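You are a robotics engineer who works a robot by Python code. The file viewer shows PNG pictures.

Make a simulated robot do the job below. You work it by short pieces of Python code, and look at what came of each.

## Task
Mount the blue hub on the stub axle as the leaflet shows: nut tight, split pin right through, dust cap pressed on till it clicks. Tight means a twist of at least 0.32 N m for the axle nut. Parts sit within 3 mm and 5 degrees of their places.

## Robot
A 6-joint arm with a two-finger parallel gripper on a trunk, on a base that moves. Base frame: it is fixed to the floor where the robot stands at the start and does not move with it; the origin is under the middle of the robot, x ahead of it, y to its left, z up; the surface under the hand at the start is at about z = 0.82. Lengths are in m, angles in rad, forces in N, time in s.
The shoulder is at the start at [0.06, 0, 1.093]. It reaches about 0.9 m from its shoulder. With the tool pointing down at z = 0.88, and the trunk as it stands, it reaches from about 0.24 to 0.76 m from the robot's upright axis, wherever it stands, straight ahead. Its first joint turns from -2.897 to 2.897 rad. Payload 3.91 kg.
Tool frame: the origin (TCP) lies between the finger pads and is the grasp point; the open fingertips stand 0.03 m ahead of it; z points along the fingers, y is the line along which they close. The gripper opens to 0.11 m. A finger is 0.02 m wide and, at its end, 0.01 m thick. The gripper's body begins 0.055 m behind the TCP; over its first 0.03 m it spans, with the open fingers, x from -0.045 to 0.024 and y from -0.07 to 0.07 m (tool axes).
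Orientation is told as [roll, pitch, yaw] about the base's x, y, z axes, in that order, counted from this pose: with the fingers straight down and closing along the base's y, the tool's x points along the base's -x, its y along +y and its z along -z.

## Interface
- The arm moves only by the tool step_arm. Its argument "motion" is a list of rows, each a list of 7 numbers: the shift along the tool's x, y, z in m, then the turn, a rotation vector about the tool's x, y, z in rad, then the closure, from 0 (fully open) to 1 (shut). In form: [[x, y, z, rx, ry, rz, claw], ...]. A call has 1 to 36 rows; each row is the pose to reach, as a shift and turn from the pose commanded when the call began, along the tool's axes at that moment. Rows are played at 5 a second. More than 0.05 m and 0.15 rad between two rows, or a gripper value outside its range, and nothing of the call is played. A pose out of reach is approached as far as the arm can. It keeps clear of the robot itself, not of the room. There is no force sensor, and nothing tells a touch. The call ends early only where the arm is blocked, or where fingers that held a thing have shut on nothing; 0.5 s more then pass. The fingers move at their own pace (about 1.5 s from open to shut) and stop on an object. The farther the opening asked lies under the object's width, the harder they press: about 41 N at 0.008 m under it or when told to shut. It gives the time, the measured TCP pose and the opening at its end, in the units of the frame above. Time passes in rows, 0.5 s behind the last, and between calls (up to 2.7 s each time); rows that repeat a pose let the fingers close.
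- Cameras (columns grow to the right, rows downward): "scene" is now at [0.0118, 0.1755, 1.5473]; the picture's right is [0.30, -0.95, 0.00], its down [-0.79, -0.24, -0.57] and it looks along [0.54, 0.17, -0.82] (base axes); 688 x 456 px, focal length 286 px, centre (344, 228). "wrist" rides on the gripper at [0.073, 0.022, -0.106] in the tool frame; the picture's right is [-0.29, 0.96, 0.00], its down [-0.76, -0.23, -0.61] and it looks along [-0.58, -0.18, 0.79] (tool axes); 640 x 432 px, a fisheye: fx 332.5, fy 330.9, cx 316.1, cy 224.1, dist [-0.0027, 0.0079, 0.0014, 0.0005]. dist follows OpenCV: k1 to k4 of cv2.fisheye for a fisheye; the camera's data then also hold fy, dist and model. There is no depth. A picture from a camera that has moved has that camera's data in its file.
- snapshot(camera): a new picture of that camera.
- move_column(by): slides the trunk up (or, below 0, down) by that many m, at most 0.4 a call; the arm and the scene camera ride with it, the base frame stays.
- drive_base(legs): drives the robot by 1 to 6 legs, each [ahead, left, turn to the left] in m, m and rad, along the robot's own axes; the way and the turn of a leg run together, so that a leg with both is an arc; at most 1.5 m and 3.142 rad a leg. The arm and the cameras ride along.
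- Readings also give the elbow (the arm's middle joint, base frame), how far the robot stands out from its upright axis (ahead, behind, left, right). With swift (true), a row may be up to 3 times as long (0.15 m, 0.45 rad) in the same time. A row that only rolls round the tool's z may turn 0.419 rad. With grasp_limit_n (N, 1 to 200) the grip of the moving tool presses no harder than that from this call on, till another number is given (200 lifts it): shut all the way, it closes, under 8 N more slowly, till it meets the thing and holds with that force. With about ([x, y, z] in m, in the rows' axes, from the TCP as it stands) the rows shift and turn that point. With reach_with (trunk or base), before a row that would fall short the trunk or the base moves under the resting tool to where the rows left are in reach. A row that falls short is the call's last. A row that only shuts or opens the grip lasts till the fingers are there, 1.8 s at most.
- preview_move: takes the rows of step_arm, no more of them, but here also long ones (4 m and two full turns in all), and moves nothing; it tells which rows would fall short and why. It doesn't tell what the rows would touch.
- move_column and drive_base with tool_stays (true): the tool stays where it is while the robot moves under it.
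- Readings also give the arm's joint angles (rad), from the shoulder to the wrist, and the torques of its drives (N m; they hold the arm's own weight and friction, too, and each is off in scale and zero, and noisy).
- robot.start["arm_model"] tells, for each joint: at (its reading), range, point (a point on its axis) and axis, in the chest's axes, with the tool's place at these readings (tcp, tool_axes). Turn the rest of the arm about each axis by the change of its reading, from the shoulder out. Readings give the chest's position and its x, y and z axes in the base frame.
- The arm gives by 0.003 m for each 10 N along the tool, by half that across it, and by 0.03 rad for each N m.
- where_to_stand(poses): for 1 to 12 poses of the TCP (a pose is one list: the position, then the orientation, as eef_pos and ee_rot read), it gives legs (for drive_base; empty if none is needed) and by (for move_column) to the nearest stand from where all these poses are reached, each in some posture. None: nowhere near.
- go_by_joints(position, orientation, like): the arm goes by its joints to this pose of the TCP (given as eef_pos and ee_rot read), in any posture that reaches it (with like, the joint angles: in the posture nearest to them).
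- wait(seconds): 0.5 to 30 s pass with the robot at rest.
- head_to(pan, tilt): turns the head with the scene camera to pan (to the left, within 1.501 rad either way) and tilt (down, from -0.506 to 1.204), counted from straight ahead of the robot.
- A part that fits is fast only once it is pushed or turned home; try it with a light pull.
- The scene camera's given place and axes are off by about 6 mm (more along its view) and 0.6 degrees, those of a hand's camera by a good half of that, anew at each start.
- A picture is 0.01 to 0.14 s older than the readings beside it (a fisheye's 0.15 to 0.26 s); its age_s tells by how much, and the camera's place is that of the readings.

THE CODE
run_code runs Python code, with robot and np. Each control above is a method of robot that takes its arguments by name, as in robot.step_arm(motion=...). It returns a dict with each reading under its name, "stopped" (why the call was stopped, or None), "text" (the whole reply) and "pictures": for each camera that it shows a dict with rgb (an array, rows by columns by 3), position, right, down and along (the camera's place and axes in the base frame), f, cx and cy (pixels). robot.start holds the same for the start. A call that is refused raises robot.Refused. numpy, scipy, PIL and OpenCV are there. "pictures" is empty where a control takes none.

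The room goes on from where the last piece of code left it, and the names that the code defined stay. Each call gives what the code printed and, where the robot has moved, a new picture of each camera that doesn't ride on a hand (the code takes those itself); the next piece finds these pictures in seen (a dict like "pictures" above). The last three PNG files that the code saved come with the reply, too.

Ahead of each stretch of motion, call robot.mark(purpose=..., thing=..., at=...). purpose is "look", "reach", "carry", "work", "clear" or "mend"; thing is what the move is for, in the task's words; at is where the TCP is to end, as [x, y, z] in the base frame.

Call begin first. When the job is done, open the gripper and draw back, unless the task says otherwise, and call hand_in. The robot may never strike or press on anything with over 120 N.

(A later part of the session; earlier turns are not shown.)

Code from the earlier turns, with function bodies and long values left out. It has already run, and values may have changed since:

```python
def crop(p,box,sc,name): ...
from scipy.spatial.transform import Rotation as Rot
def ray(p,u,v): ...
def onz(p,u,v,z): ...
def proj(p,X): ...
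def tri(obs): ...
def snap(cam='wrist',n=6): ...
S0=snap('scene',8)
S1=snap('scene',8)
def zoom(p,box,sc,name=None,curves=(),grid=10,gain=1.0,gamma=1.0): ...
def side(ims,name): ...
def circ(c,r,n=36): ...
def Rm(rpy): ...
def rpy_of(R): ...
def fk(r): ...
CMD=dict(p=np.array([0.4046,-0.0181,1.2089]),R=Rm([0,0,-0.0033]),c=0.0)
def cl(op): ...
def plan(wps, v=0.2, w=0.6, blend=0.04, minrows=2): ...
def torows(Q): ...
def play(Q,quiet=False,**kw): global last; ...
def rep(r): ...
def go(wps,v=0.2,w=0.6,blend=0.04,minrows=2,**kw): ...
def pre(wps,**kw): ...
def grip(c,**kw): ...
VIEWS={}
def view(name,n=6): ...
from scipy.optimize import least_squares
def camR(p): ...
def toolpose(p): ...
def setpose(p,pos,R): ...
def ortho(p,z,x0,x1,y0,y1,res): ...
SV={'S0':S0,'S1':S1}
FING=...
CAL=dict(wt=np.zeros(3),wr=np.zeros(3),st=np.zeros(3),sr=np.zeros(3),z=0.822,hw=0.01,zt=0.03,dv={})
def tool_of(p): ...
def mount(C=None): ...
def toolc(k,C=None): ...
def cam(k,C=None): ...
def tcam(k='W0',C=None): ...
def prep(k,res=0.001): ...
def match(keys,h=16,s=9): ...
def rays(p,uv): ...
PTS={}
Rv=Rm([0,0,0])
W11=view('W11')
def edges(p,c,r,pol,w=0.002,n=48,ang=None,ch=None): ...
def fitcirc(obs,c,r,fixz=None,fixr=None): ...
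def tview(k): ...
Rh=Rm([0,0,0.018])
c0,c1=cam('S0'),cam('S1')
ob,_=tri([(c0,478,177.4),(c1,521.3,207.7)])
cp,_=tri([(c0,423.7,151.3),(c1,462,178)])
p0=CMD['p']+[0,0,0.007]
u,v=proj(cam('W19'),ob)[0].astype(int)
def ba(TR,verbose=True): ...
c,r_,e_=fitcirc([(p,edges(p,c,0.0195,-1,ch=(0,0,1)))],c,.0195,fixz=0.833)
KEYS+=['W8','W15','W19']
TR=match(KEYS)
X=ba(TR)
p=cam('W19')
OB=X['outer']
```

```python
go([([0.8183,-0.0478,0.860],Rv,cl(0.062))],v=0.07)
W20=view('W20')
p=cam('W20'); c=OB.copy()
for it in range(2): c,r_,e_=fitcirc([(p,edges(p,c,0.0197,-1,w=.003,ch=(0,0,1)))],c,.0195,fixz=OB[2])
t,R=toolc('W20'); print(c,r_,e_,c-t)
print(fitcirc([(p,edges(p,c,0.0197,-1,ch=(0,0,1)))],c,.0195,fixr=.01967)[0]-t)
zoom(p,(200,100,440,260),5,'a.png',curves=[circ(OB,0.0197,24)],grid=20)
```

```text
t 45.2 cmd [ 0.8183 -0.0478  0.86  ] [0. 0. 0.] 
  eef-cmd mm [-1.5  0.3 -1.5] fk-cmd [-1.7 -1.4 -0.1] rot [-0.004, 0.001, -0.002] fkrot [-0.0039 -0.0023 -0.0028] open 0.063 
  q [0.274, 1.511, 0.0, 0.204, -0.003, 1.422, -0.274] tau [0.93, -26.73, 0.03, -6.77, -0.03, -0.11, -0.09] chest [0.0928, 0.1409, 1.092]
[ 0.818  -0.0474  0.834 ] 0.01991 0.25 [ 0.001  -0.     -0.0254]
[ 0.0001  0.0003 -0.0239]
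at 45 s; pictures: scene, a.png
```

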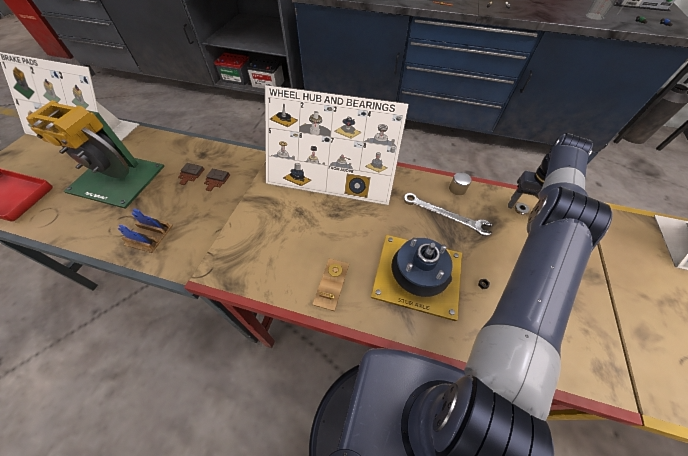

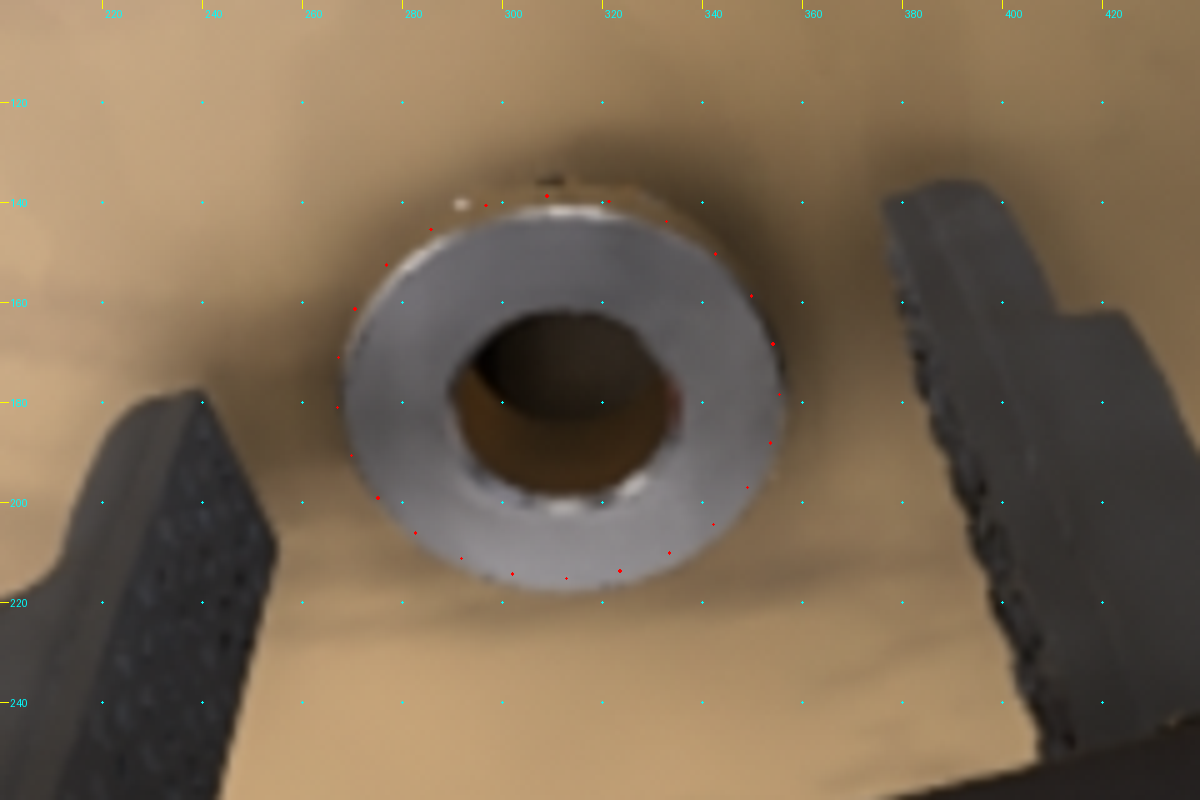

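```python
r=grip(1.0,grasp_limit_n=22)
W21=view('W21')
def inhand(k,c,r,pol=-1,ch=(0,0,1),ang=None):
    p=tview(k); c=np.array(c,float)
    for it in range(3): c,r_,e_=fitcirc([(p,edges(p,c,r,pol,w=.003 if it==0 else .0012,ch=ch,ang=ang))],c,r,fixr=r)
    return c,e_
print(inhand('W21',[0,0,-0.024],.01967))
if 0.034<r['opening']<0.042:
    robot.mark(purpose='carry',thing='outer bearing',at=[0.4933,0.2283,0.975])
    go([([0.81,-0.046,0.92],Rv,None),([0.62,0.12,1.045],Rv,None),([0.4935,0.2283,1.045],Rv,None),([0.4935,0.2283,1.03],Rv,None)],v=0.17,blend=0.05)
    W22=view('W22'); zoom(cam('W22'),(200,60,440,260),5,'a.png',grid=20,curves=[circ(X['tip'],.006,12)])
```

```text
t 46.5 cmd [ 0.8183 -0.0478  0.86  ] [0. 0. 0.] 
  eef-cmd mm [-1.3 -0.1 -1.2] fk-cmd [-2.  -1.3 -0.4] rot [-0.005, 0.004, -0.002] fkrot [-0.0022  0.0035 -0.0028] open 0.0388 
  q [0.274, 1.518, 0.0, 0.19, -0.003, 1.435, -0.274] tau [0.68, -26.74, 0.1, -7.22, -0.04, -0.01, -0.06] chest [0.0929, 0.1409, 1.092]
(array([ 0.0001,  0.    , -0.0242]), 0.27)
t 50.9 cmd [0.4935 0.2283 1.03  ] [0. 0. 0.] 
  eef-cmd mm [ 1.1 -1.4 -0.4] fk-cmd [ 1.4 -0.8  0. ] rot [-0.001, 0.004, 0.0] fkrot [ 0.001   0.0021 -0.0003] open 0.0388 
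  q [-0.248, 0.333, 0.0, 1.827, 0.002, 0.983, 0.244] tau [0.56, -11.45, 0.03, -5.89, 0.0, -0.09, -0.07] chest [0.0925, 0.1422, 1.0929]
at 51 s; pictures: scene, a.png
```

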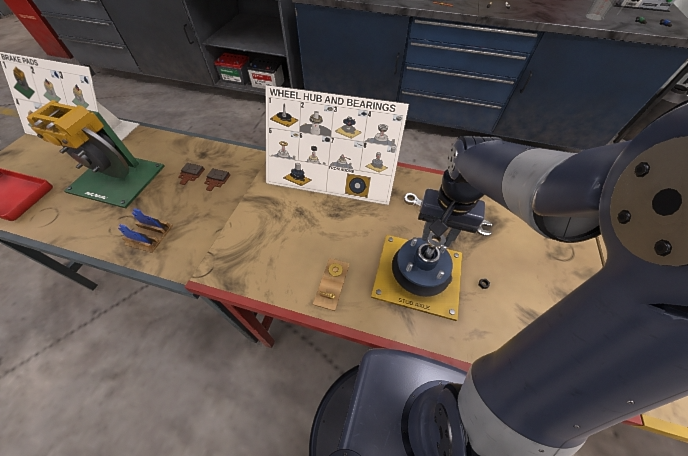

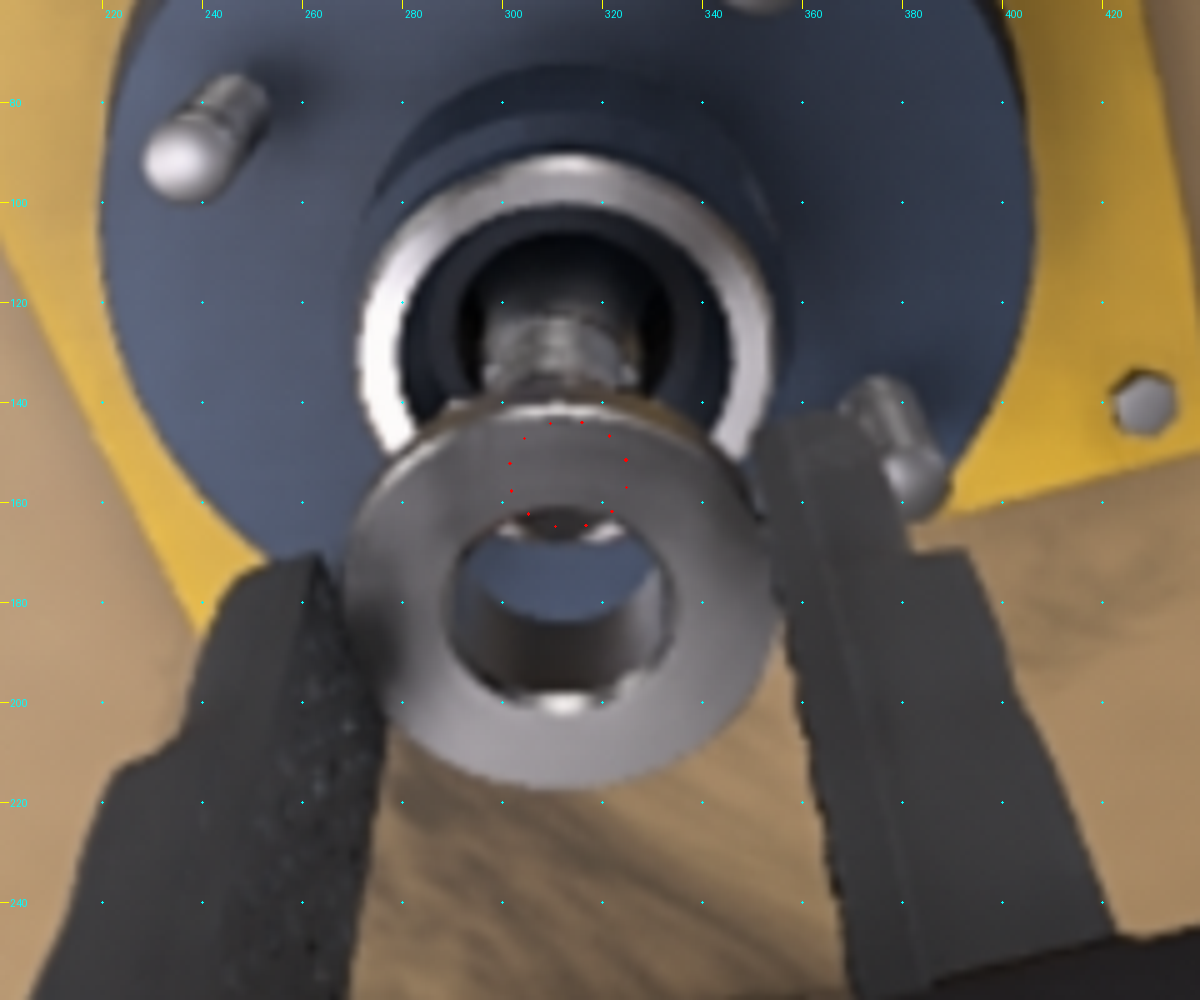

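```python
def locate(k,extra=(),show=True):
    # pose of one new view against the fixed calibration
    TRk=[t for t in match(REF+[k]) if any(o[0]==k for o in t)]
    cams={q:cam(q) for q in REF}; P=[];UV=[]
    for t in TRk:
        o=[o for o in t if o[0]!=k]; pts=np.array([onz(cams[a],u,v,CAL['z']) for a,u,v in o]); w=np.array([1/np.linalg.norm(cams[a]['position']-pts[0])**2 for a,u,v in o])
        P.append(w@pts/w.sum()); UV.append([o[1:] for o in t if o[0]==k][0])
    for Xw,u,v in extra: P.append(Xw);UV.append((u,v))
    P=np.array(P);UV=np.array(UV)
    def res(x):
        CAL['dv'][k]=x; e=(proj(cam(k),P)-UV)/.4; n=np.linalg.norm(e,axis=1)+1e-9
        return np.r_[(e*(np.sqrt(2*np.log1p(n*n/2))/n)[:,None]).ravel(),x[:3]/.0009,x[3:]/.0015]
    s=least_squares(res,np.zeros(6),x_scale=1e-3); CAL['dv'][k]=s.x; t,R=toolc(k)
    if show: print(k,'n',len(P),'med',np.median(np.linalg.norm(proj(cam(k),P)-UV,axis=1)).round(2),'tcp',t,'-cmd',((t-VIEWS[k]['cmd']['p'])*1e3).round(1),'rpy',rpy_of(R),'sd',(np.sqrt(np.diag(np.linalg.inv(s.jac.T@s.jac)))[:3]*1e3).round(2))
    return t,R
REF=['W1','W2','W7','W8','W15','S1']
AX=X['tip'].copy()
t,R=locate('W22'); print(inhand('W22',[0,0,-0.024],.01967,ang=np.arange(-60,60,5)))
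p=cam('W22'); c=np.array([AX[0],AX[1],0.946])
for it in range(2): c,r_,e_=fitcirc([(p,edges(p,c,0.0202,1,ang=np.arange(60,290,5)))],c,.0202,fixr=.0203)
print('hub rim',c,e_, 'tcp-axle',t-AX)
```

```text
W22 n 93 med 0.08 tcp [0.4935 0.2285 1.0301] -cmd [0.  0.2 0.1] rpy [ 0.0007  0.0028 -0.0014] sd [0.23 0.25 0.12]
(array([ 0.0058, -0.0018, -0.0321]), 0.22)
hub rim [0.4943 0.2283 0.9439] 0.15 tcp-axle [0.0003 0.0003 0.0494]
at 51 s; pictures: none, as the robot has not moved
```

```python
go([([0.4932,0.2283,0.9755],Rv,None)],v=0.04)
W23=view('W23'); locate('W23'); zoom(cam('W23'),(220,100,410,260),6,'a.png',grid=20,curves=[circ(AX,.006,12)],gamma=.8)
```

```text
t 52.9 cmd [0.4932 0.2283 0.9755] [0. 0. 0.] 
  eef-cmd mm [-0.2 -0.8  2.6] fk-cmd [ 0.  -1.7  2. ] rot [-0.001, 0.003, 0.0] fkrot [ 0.0004  0.0024 -0.0016] open 0.0388 
  q [-0.251, 0.44, 0.0, 1.887, 0.002, 0.817, 0.248] tau [0.94, -7.82, 0.0, -3.67, -0.33, -0.66, 0.01] chest [0.0928, 0.1408, 1.0925]
W23 n 76 med 0.1 tcp [0.4925 0.2283 0.9778] -cmd [-0.7 -0.   2.3] rpy [ 0.0016  0.0023 -0.0015] sd [0.2  0.23 0.1 ]
at 53 s; pictures: scene, a.png
```

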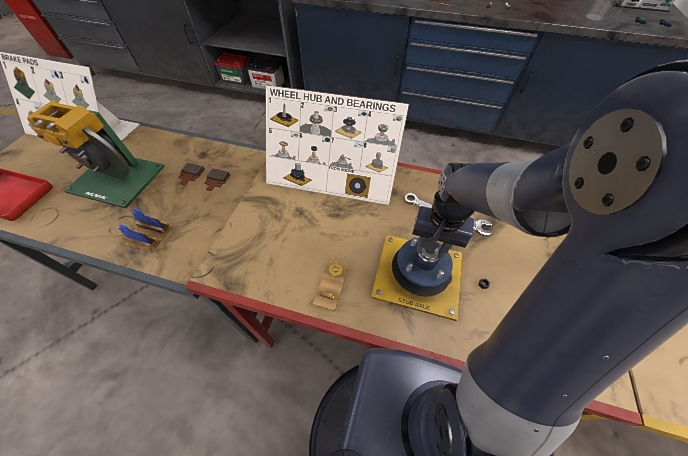

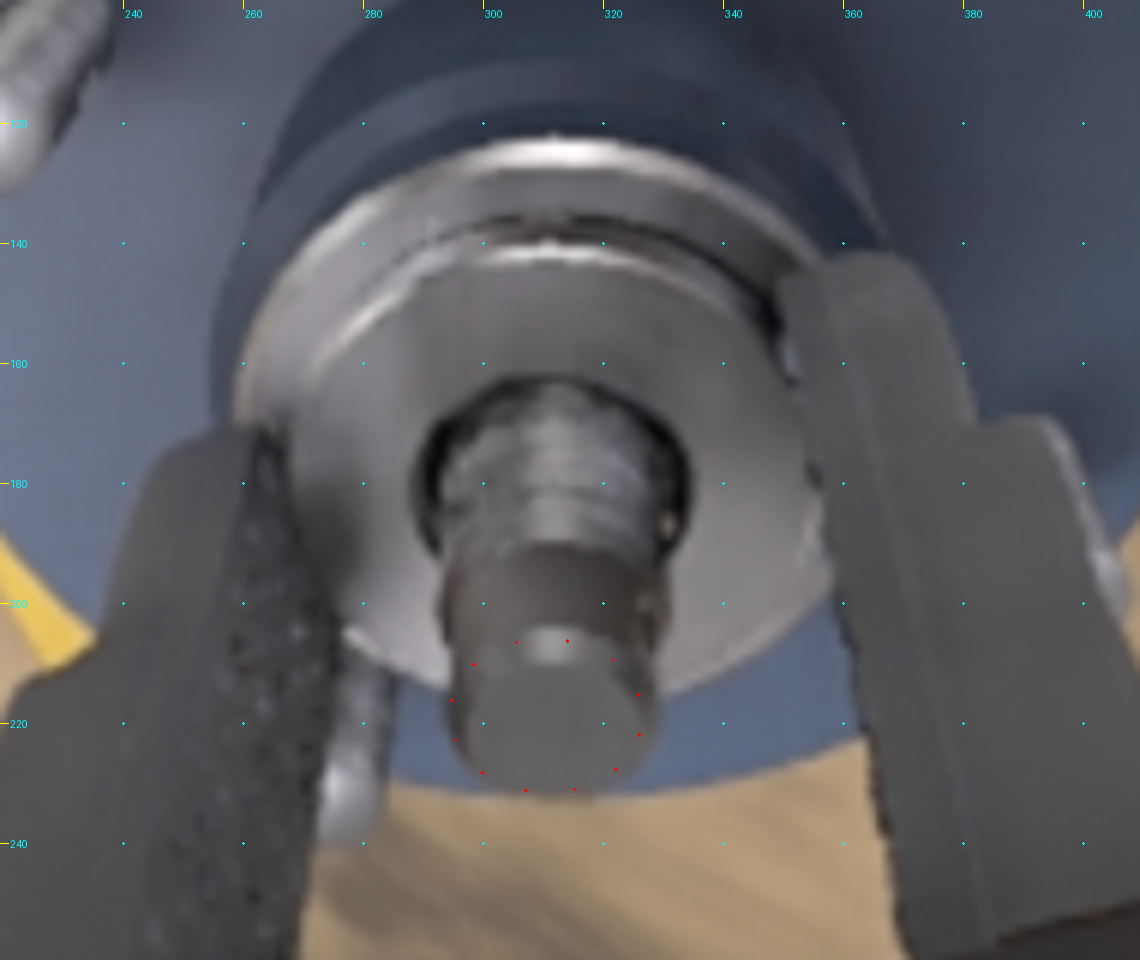

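```python
robot.mark(purpose='clear',thing='outer bearing',at=[0.493,0.228,1.04])
p0=CMD['p']+[0,0,0.003]
play([(CMD['p']+[0,0,0.001],Rv,cl(0.06)),(p0,Rv,cl(0.06))])
W24=view('W24'); t,R=locate('W24')
for k in ('W23','W24'):
    p=cam(k); c=np.array([AX[0],AX[1],0.953])
    print(k,'bore',fitcirc([(p,edges(p,c,0.0102,1,ang=np.arange(60,270,6)))],c,.0102,fixz=.953))
side([zoom(cam(k),(240,100,390,250),6,grid=20,curves=[circ([AX[0],AX[1],.953],.0197,24),circ([AX[0],AX[1],.947],.0203,24)],gamma=.8) for k in ('W23','W24')],'a.png')
```

```text
t 54.0 cmd [0.4932 0.2283 0.9785] [0. 0. 0.] 
  eef-cmd mm [ 0.  -1.1 -0.4] fk-cmd [ 0.7 -1.  -0.6] rot [-0.001, 0.003, 0.0] fkrot [-0.0004  0.0007 -0.0023] open 0.0599 
  q [-0.251, 0.438, 0.0, 1.887, 0.0, 0.817, 0.25] tau [0.87, -12.48, 0.14, -4.77, 0.0, 0.01, -0.08] chest [0.0932, 0.1417, 1.0924]
W24 n 75 med 0.12 tcp [0.4919 0.2283 0.9752] -cmd [-1.3  0.  -3.3] rpy [ 0.0001  0.0022 -0.0019] sd [0.2  0.23 0.1 ]
W23 bore (array([0.4936, 0.228 , 0.953 ]), 0.0105, 0.26)
W24 bore (array([0.4937, 0.2281, 0.953 ]), 0.01059, 0.34)
at 54 s; pictures: scene, a.png
```

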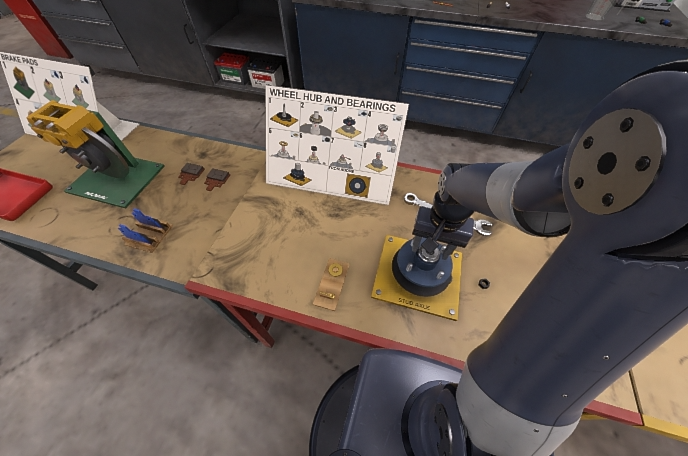

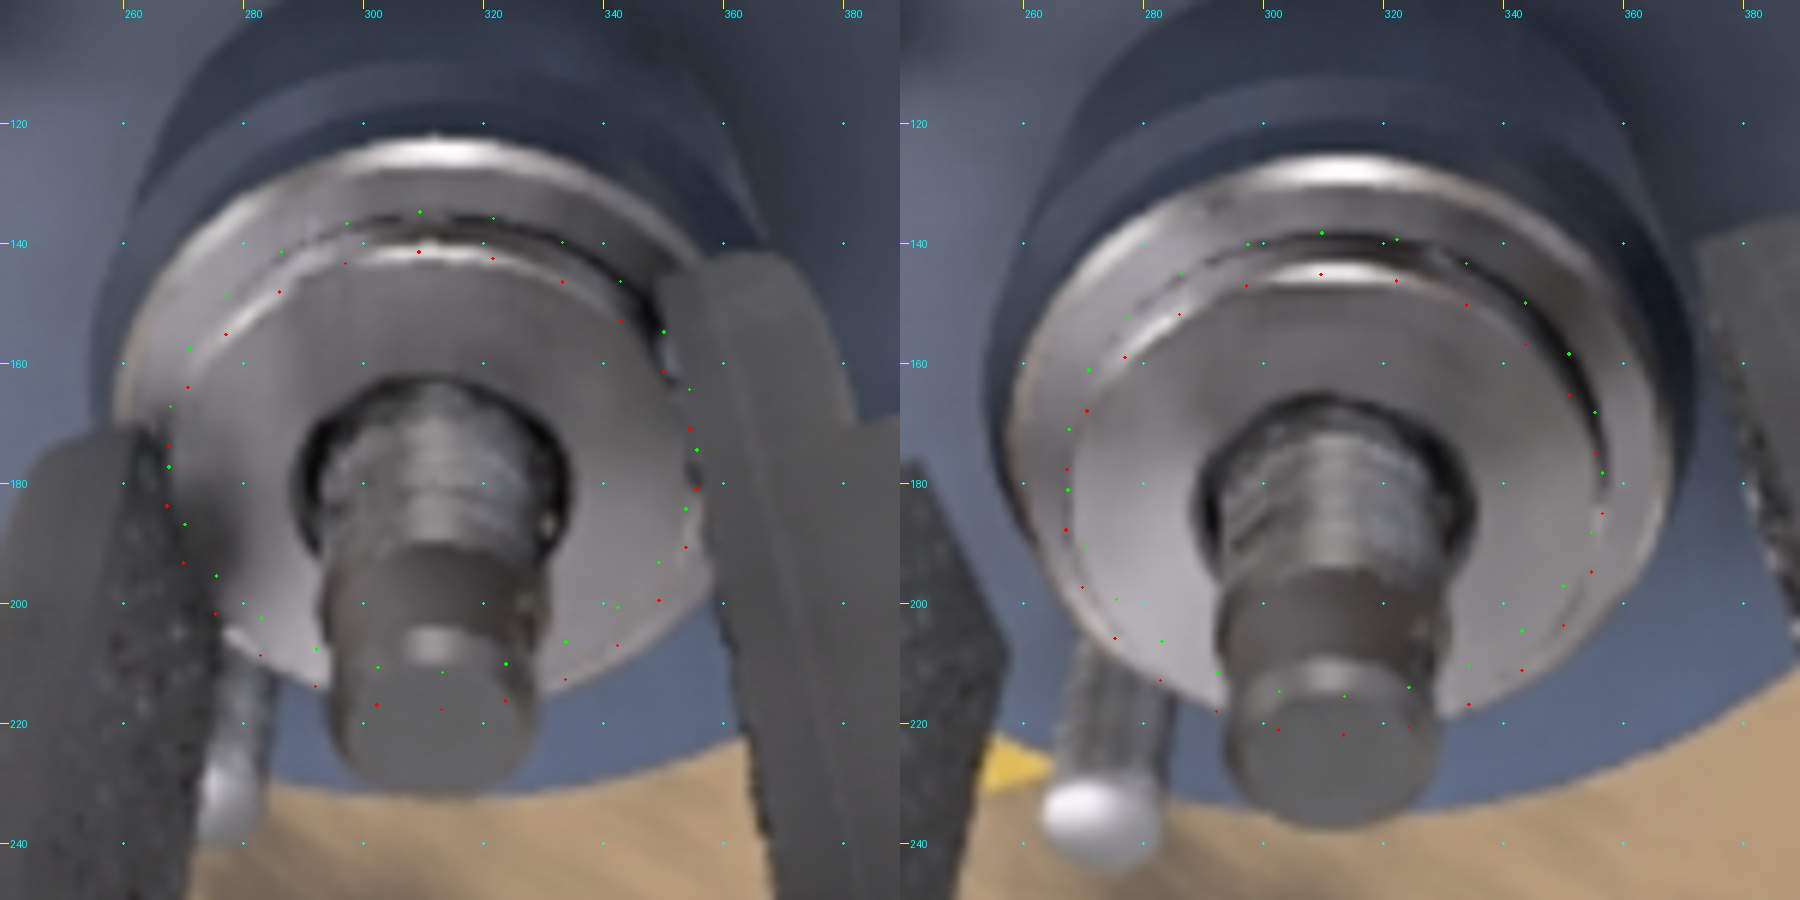

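```python
W25=view('W25'); locate('W25')
p=tview('W13'); c=np.array([0.001,0,-0.009])
for z in (-0.008,-0.010,-0.012):
    c[2]=z
    for it in range(2): c,r_,e_=fitcirc([(p,edges(p,c,0.014,1,w=.002,ang=np.arange(-120,100,5)))],c,.014,fixz=z)
    print(c,r_,e_)
# washer
c=tri([(cam('W11'),110,139.5),(cam('W7'),580.5,76)])[0]
for it in range(2): c,r_,e_=fitcirc([(cam(k),edges(cam(k),c,0.018,-1,w=.003,ch=(0,1,0))) for k in ('W11','W7','W8')],c,.018)
print('washer',c,r_,e_); WA=c.copy()
print(fitcirc([(cam(k),edges(cam(k),c,0.0085,1,w=.002,ch=(0,1,0))) for k in ('W11','W7','W8')],c,.0085))
ims=[]
for k in ('W8','W10','W15','W22','W25'):
    u,v=proj(cam(k),WA)[0].astype(int); print(k,u,v); ims.append(zoom(cam(k),(u-35,v-35,u+35,v+35),5,curves=[circ(WA,r_,24)]))
side(ims,'a.png')
ims=[]
for k in ('W1','W7','W8','W15','W22','W25'):
    u,v=proj(cam(k),[0.522,0.053,0.826])[0].astype(int); ims.append(zoom(cam(k),(u-20,v-20,u+20,v+20),8,gamma=.7))
side(ims,'b.png')
zoom(cam('W25'),(0,0,640,432),2,'c.png',grid=50)
```

```text
W25 n 74 med 0.11 tcp [0.4919 0.2283 0.9752] -cmd [-1.3  0.  -3.3] rpy [ 0.0001  0.0022 -0.0019] sd [0.2  0.23 0.1 ]
[ 0.0011 -0.0002 -0.008 ] 0.01375 0.19
[ 0.0023 -0.0007 -0.01  ] 0.014 0.22
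[ 0.0037 -0.0011 -0.012 ] 0.01424 0.21
washer [0.433  0.4456 0.8362] 0.01869 0.19
(array([0.4328, 0.4456, 0.8359]), 0.00863, 0.2)
W8 549 66
W10 593 43
W15 381 4
W22 522 -14
W25 559 -12
at 54 s; pictures: a.png, b.png, c.png
```

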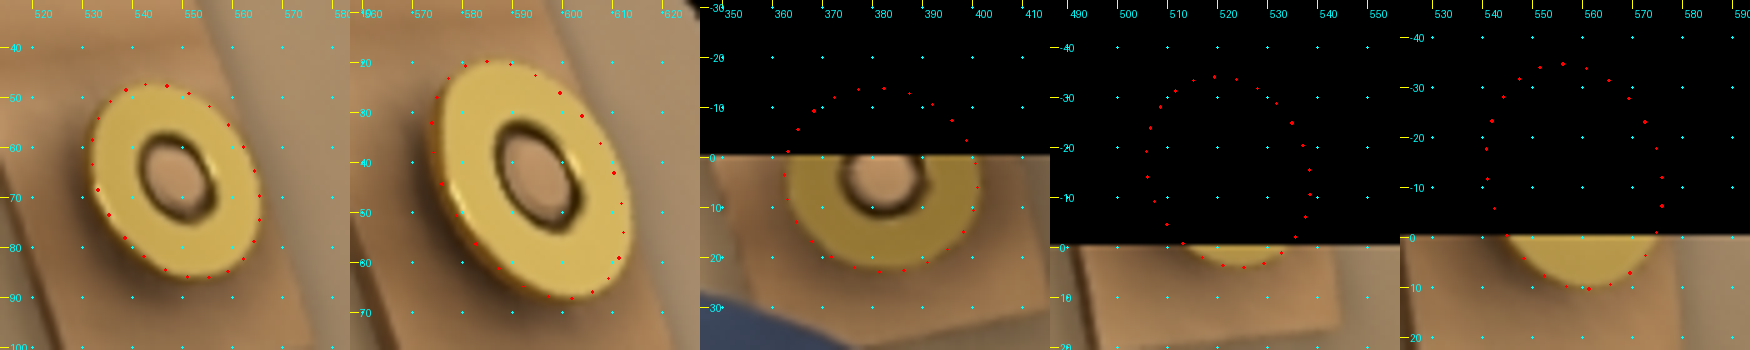

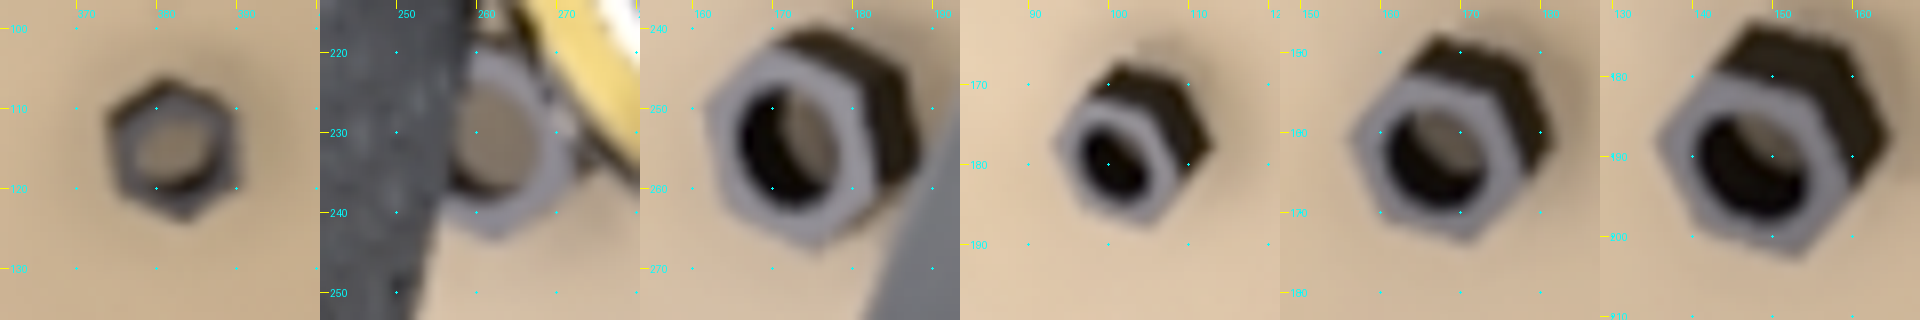

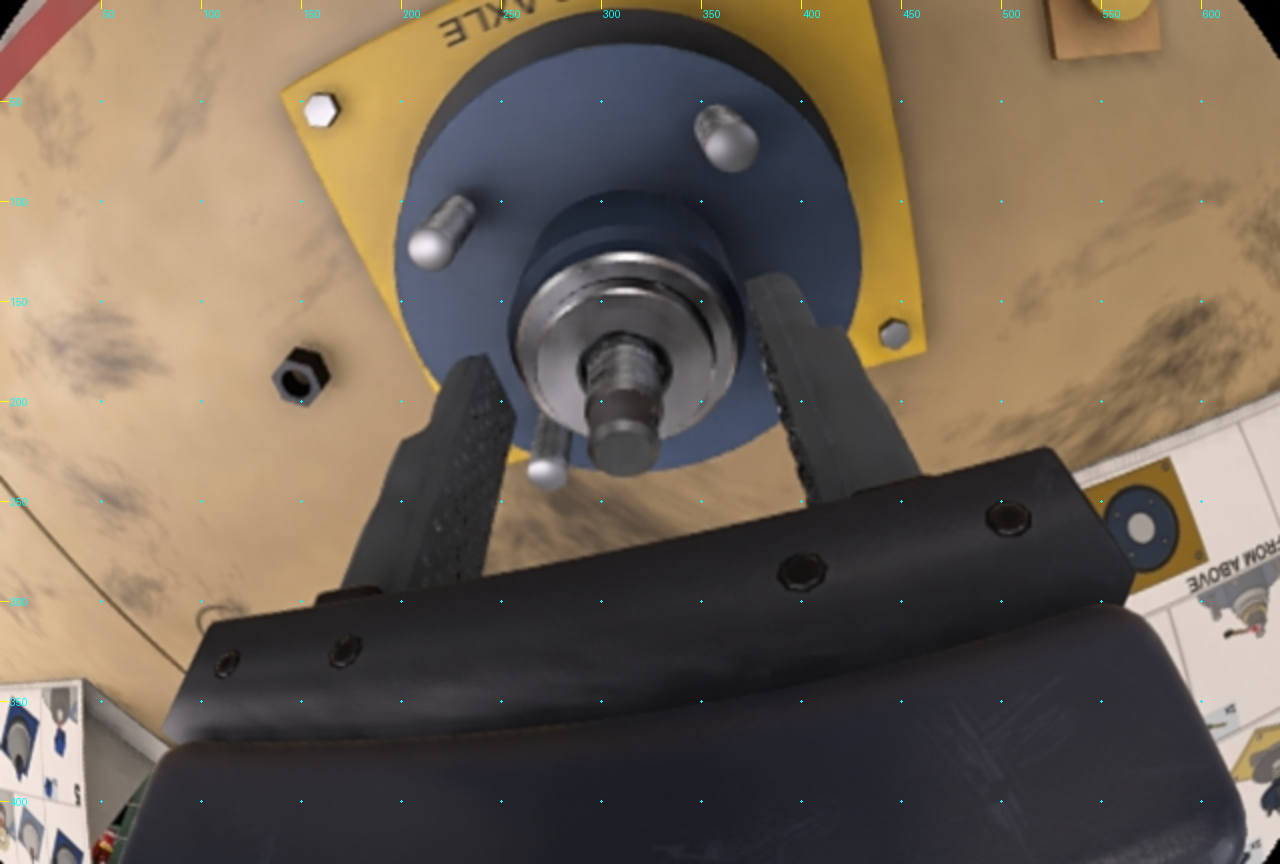

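```python
tg=np.array([0.4335,0.4458,0.862])
robot.mark(purpose='reach',thing='washer',at=tg.tolist())
Q=plan([([0.4932,0.2283,1.05],Rv,None),([0.45,0.38,1.03],Rv,None),([tg[0],tg[1],0.95],Rv,None),([tg[0],tg[1],0.875],Rv,None)],v=0.16,blend=0.035)
Q=Q[:-1]+[(np.array([tg[0],tg[1],z]),Rv,CMD['c']) for z in (0.872,0.865,0.8625,0.862)]
play(Q)
W26=view('W26'); t,R=locate('W26'); print(inhand('W26',WA-t,.0186,ch=(0,1,-1)), WA-t)
zoom(cam('W26'),(200,0,440,260),4,'a.png',grid=20,curves=[circ(WA,.0186,24)])
```

```text
t 57.7 cmd [0.4335 0.4458 0.862 ] [0. 0. 0.] 
  eef-cmd mm [ 2.4 -0.5 -2. ] fk-cmd [ 1.1  0.3 -1.8] rot [-0.001, 0.003, 0.0] fkrot [-0.0005  0.0015 -0.0008] open 0.0599 
  q [-0.826, 0.833, 0.0, 1.707, 0.002, 0.602, 0.822] tau [0.62, -17.02, 0.04, -3.31, -0.02, -0.09, -0.05] chest [0.0929, 0.1429, 1.0924]
W26 n 1 med 0.07 tcp [0.4344 0.4456 0.8601] -cmd [ 0.9 -0.2 -1.9] rpy [-0.0011  0.0021 -0.0011] sd [0.26 0.55 0.75]
(array([-0.0041,  0.0014, -0.0215]), 0.43) [-0.0015  0.     -0.0239]
at 58 s; pictures: scene, a.png
```

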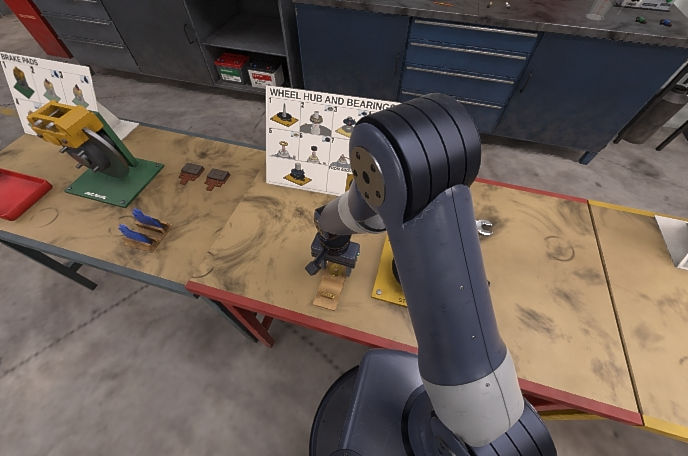

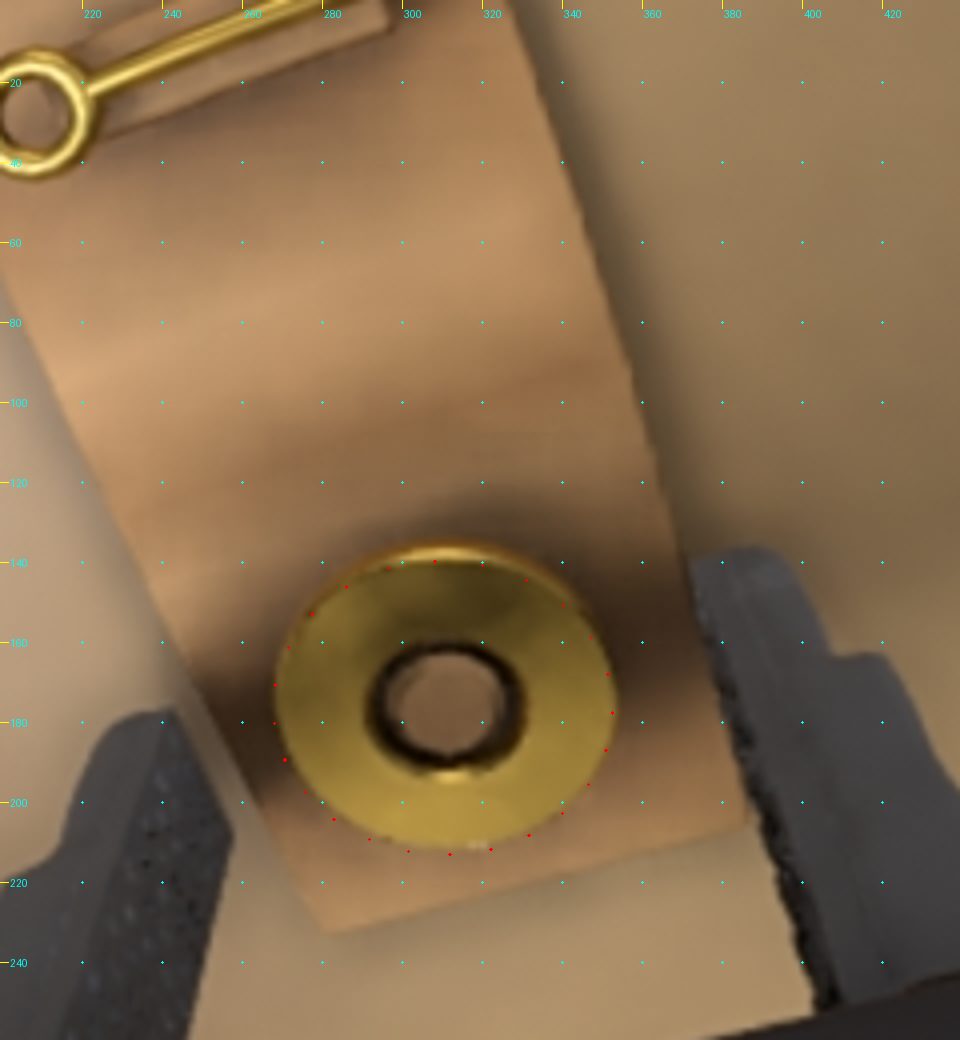

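```python
tg=CMD['p']+[-0.0018,0.0003,0.001]
r=play([(tg,Rv,cl(0.052)),(tg,Rv,1.0)],grasp_limit_n=16)
W27=view('W27')
p=tview('W27'); c=np.array([0,0,-0.025])
for it in range(2): c,r_,e_=fitcirc([(p,edges(p,c,0.0087,1,w=.002,ch=(0,1,0)))],c,.0087,fixz=-0.025)
print(c,r_,e_)
zoom(cam('W27'),(180,0,440,260),4,'a.png',grid=20,curves=[circ(WA,.0186,24)])
```

```text
t 59.4 cmd [0.4317 0.4461 0.863 ] [0. 0. 0.] 
  eef-cmd mm [ 2.3 -0.7 -0.9] fk-cmd [ 1.5  0.5 -0.7] rot [-0.004, 0.0, -0.001] fkrot [-0.0024 -0.0022 -0.0011] open 0.0371 
  q [-0.831, 0.827, 0.0, 1.71, -0.005, 0.604, 0.833] tau [1.11, -16.47, 0.12, -3.01, 0.01, -0.1, -0.1] chest [0.0928, 0.1429, 1.0925]
[-0.0005  0.0002 -0.025 ] 0.00885 0.65
at 59 s; pictures: scene, a.png
```

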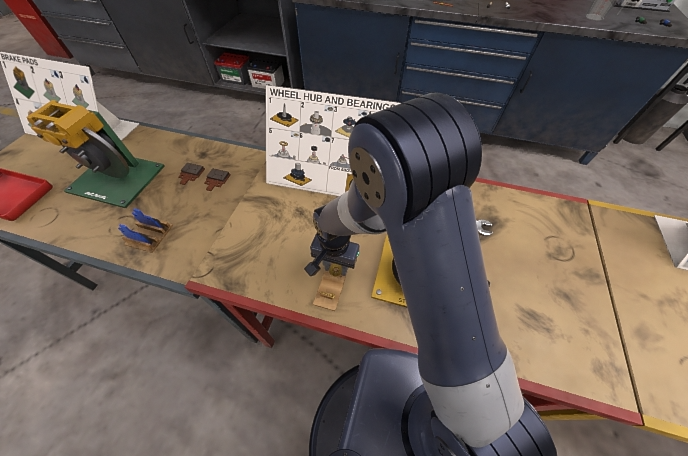

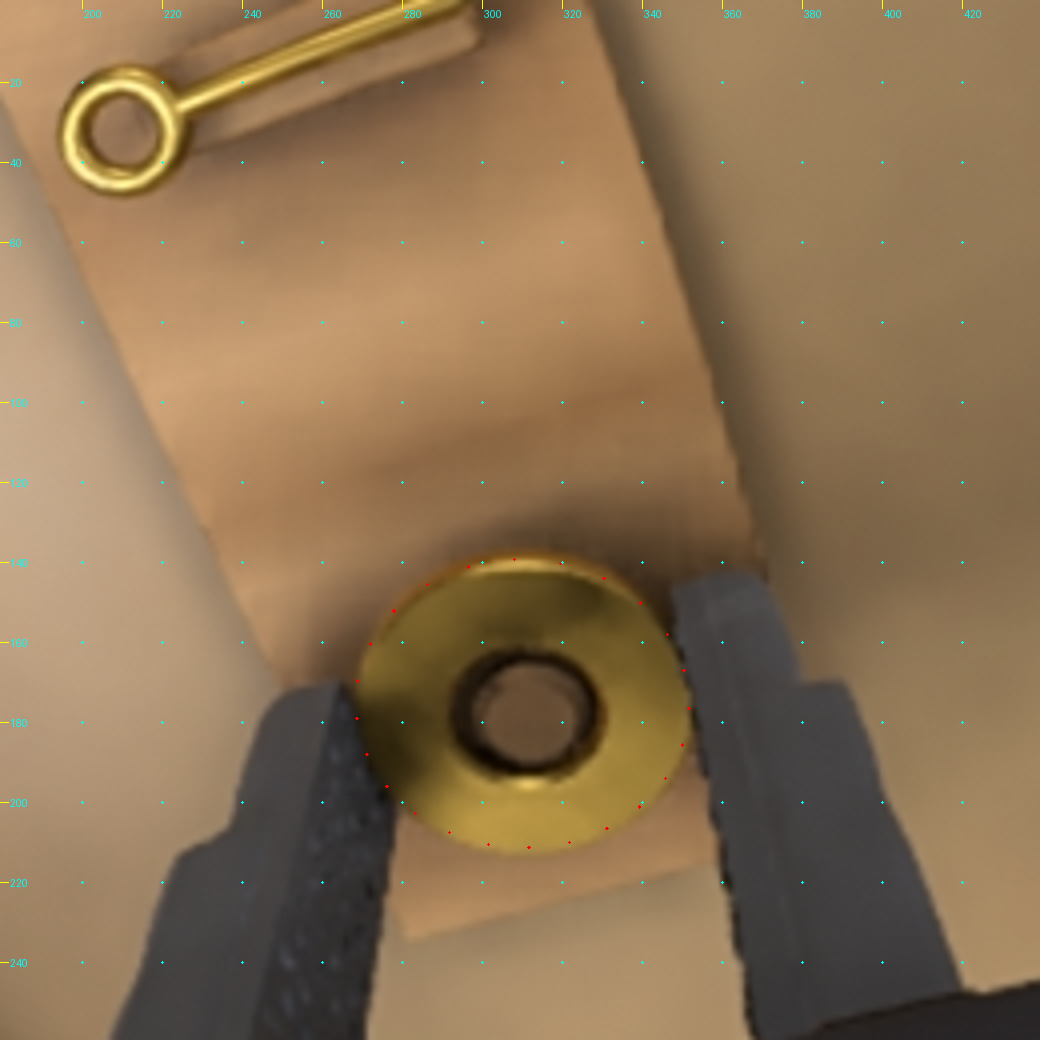

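```python
robot.mark(purpose='carry',thing='washer',at=[0.4935,0.2282,0.983])
def gos(wps,**kw):
    # like go, but eases out so that the picture at the end is still
    k2={k:kw.pop(k) for k in list(kw) if k in('v','w','blend','minrows')}
    Q=plan(wps,**k2); a,b=(Q[-2] if len(Q)>1 else (CMD['p'],CMD['R'],CMD['c'])),Q[-1]
    mid=lambda f:(a[0]+(b[0]-a[0])*f,a[1]@Rot.from_rotvec(Rot.from_matrix(a[1].T@b[1]).as_rotvec()*f).as_matrix(),b[2])
    return play(Q[:-1]+[mid(.75),mid(.97),b],**kw)
gos([(CMD['p']+[0,0,0.09],Rv,None),([0.475,0.31,1.035],Rv,None),([0.4935,0.2282,1.035],Rv,None),([0.4935,0.2282,1.016],Rv,None)],v=0.14,blend=0.035)
W28=view('W28'); t,R=locate('W28')
p=tview('W28'); c=np.array([0,0,-0.025])
for it in range(2): c,r_,e_=fitcirc([(p,edges(p,c,0.0087,1,w=.002,ch=(0,1,-1)))],c,.0087,fixz=-0.025)
print(c,r_,e_,inhand('W28',c,.01875,ch=(0,1,-1)),t-AX)
zoom(cam('W28'),(230,90,400,240),7,'a.png',grid=10,curves=[circ(AX,.006,12)])
```

```text
t 63.2 cmd [0.4935 0.2282 1.016 ] [0. 0. 0.] 
  eef-cmd mm [-1.  -1.6 -1.5] fk-cmd [ 0.1 -1.   0.7] rot [-0.004, 0.0, -0.001] fkrot [-0.0022 -0.0018 -0.0025] open 0.0371 
  q [-0.25, 0.354, 0.0, 1.852, -0.003, 0.934, 0.251] tau [0.09, -11.21, 0.05, -5.74, -0.04, -0.1, -0.01] chest [0.0931, 0.1425, 1.0934]
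W28 n 92 med 0.07 tcp [0.4924 0.2264 1.0161] -cmd [-1.1 -1.8  0.1] rpy [-0.0035 -0.0014 -0.0018] sd [0.22 0.24 0.11]
[-0.0014  0.0003 -0.025 ] 0.00816 0.23 (array([-0.0012,  0.0001, -0.0248]), 0.32) [-0.0008 -0.0018  0.0354]
at 63 s; pictures: scene, a.png
```

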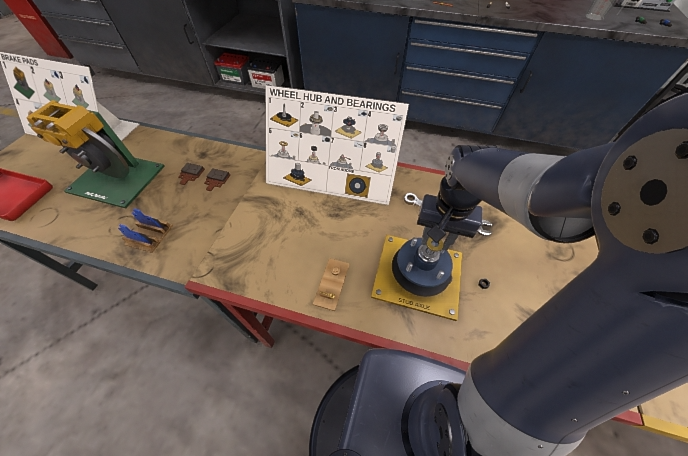

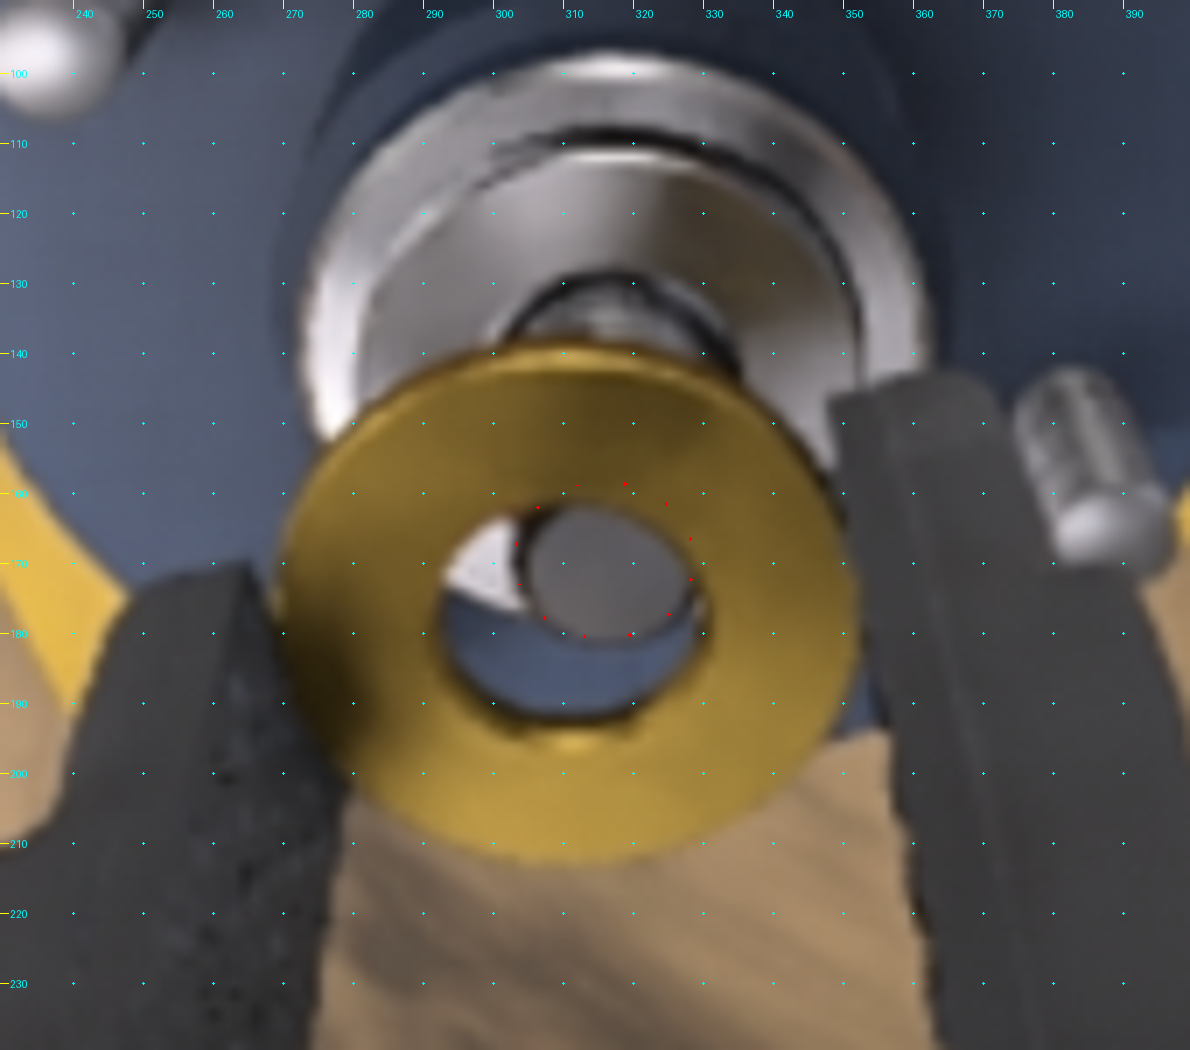

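```python
tg=CMD['p']+[0.0014,0.0017,0]
gos([([tg[0],tg[1],1.012],Rv,None),([tg[0],tg[1],1.002],Rv,None)],v=0.025,blend=0.002)
W29=view('W29'); t,R=locate('W29'); print(t-AX)
zoom(cam('W29'),(250,120,380,230),9,'a.png',grid=10,curves=[circ(AX,.006,12)])
```

```text
t 64.6 cmd [0.4949 0.2299 1.002 ] [0. 0. 0.] 
  eef-cmd mm [1.3 0.1 0.8] fk-cmd [0.2 0.2 0.1] rot [-0.004, 0.0, -0.001] fkrot [-0.0022 -0.0018 -0.0023] open 0.0371 
  q [-0.257, 0.389, 0.0, 1.861, -0.003, 0.89, 0.258] tau [0.45, -11.86, 0.01, -5.23, -0.02, 0.0, -0.09] chest [0.0931, 0.1425, 1.0934]
W29 n 86 med 0.1 tcp [0.4949 0.2296 1.0014] -cmd [-0.  -0.3 -0.6] rpy [-0.003  -0.0011 -0.0019] sd [0.22 0.24 0.11]
[0.0016 0.0014 0.0207]
at 65 s; pictures: scene, a.png
```

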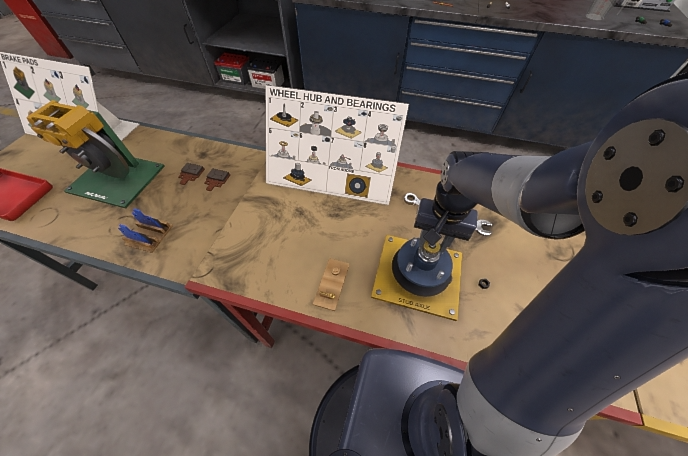

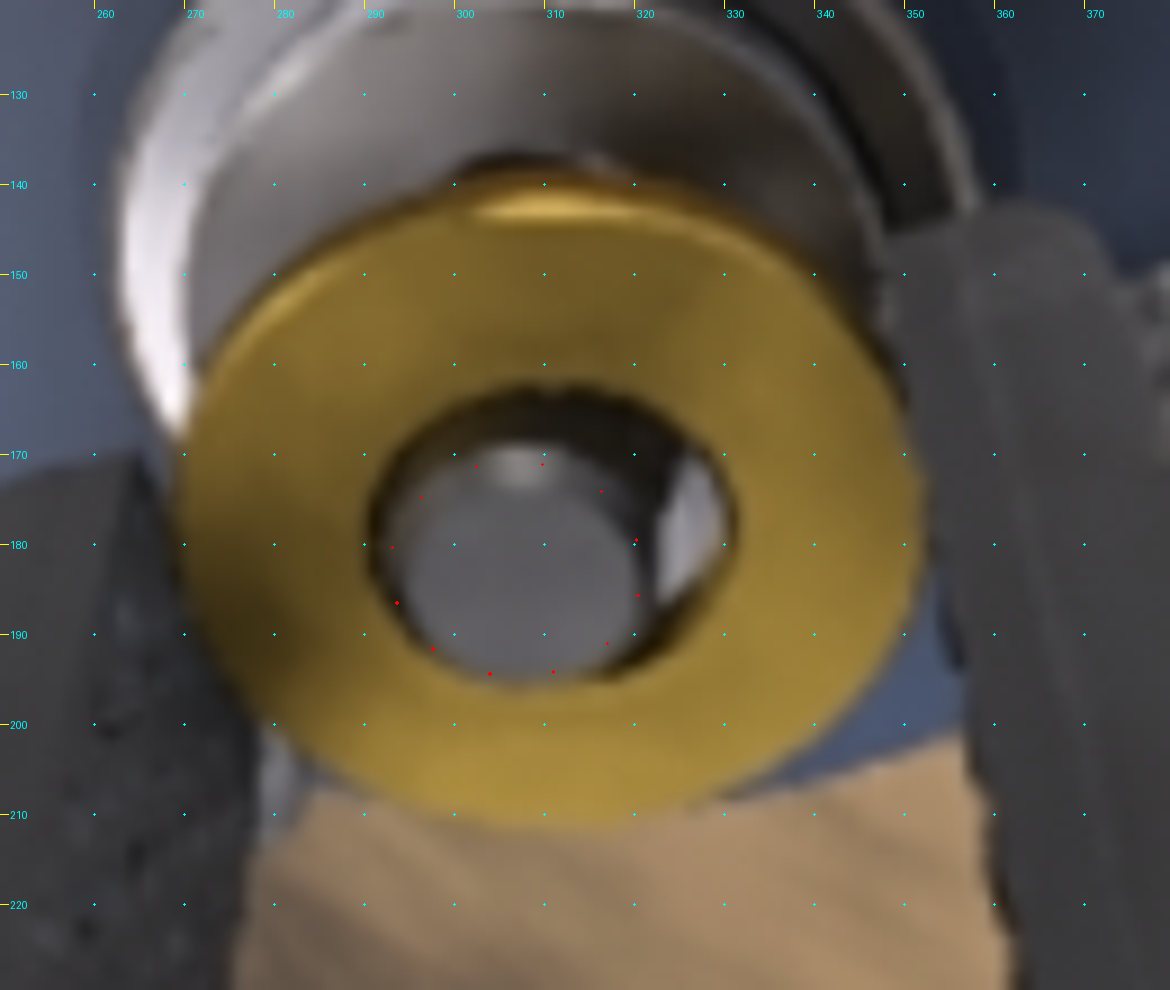

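```python
gos([([0.4942,0.2287,1.0],Rv,None),([0.4942,0.2287,0.9828],Rv,None)],v=0.02,blend=0.001)
W30=view('W30'); t,R=locate('W30'); print(t-AX)
zoom(cam('W30'),(250,115,380,240),9,'a.png',grid=10,curves=[circ(AX,.006,12)])
```

```text
t 66.5 cmd [0.4942 0.2287 0.9828] [0. 0. 0.] 
  eef-cmd mm [-1.2  0.3  0.3] fk-cmd [-0.3  0.7  1.5] rot [-0.003, 0.0, 0.0] fkrot [-0.0018 -0.      0.0001] open 0.0371 
  q [-0.255, 0.428, 0.0, 1.88, -0.002, 0.834, 0.253] tau [0.46, -10.54, 0.12, -3.9, -0.14, -0.27, 0.01] chest [0.0927, 0.1425, 1.0936]
W30 n 80 med 0.1 tcp [0.4935 0.2292 0.9838] -cmd [-0.7  0.5  1. ] rpy [-0.0019 -0.0009 -0.0012] sd [0.2  0.23 0.1 ]
[0.0003 0.001  0.0031]
at 67 s; pictures: scene, a.png
```

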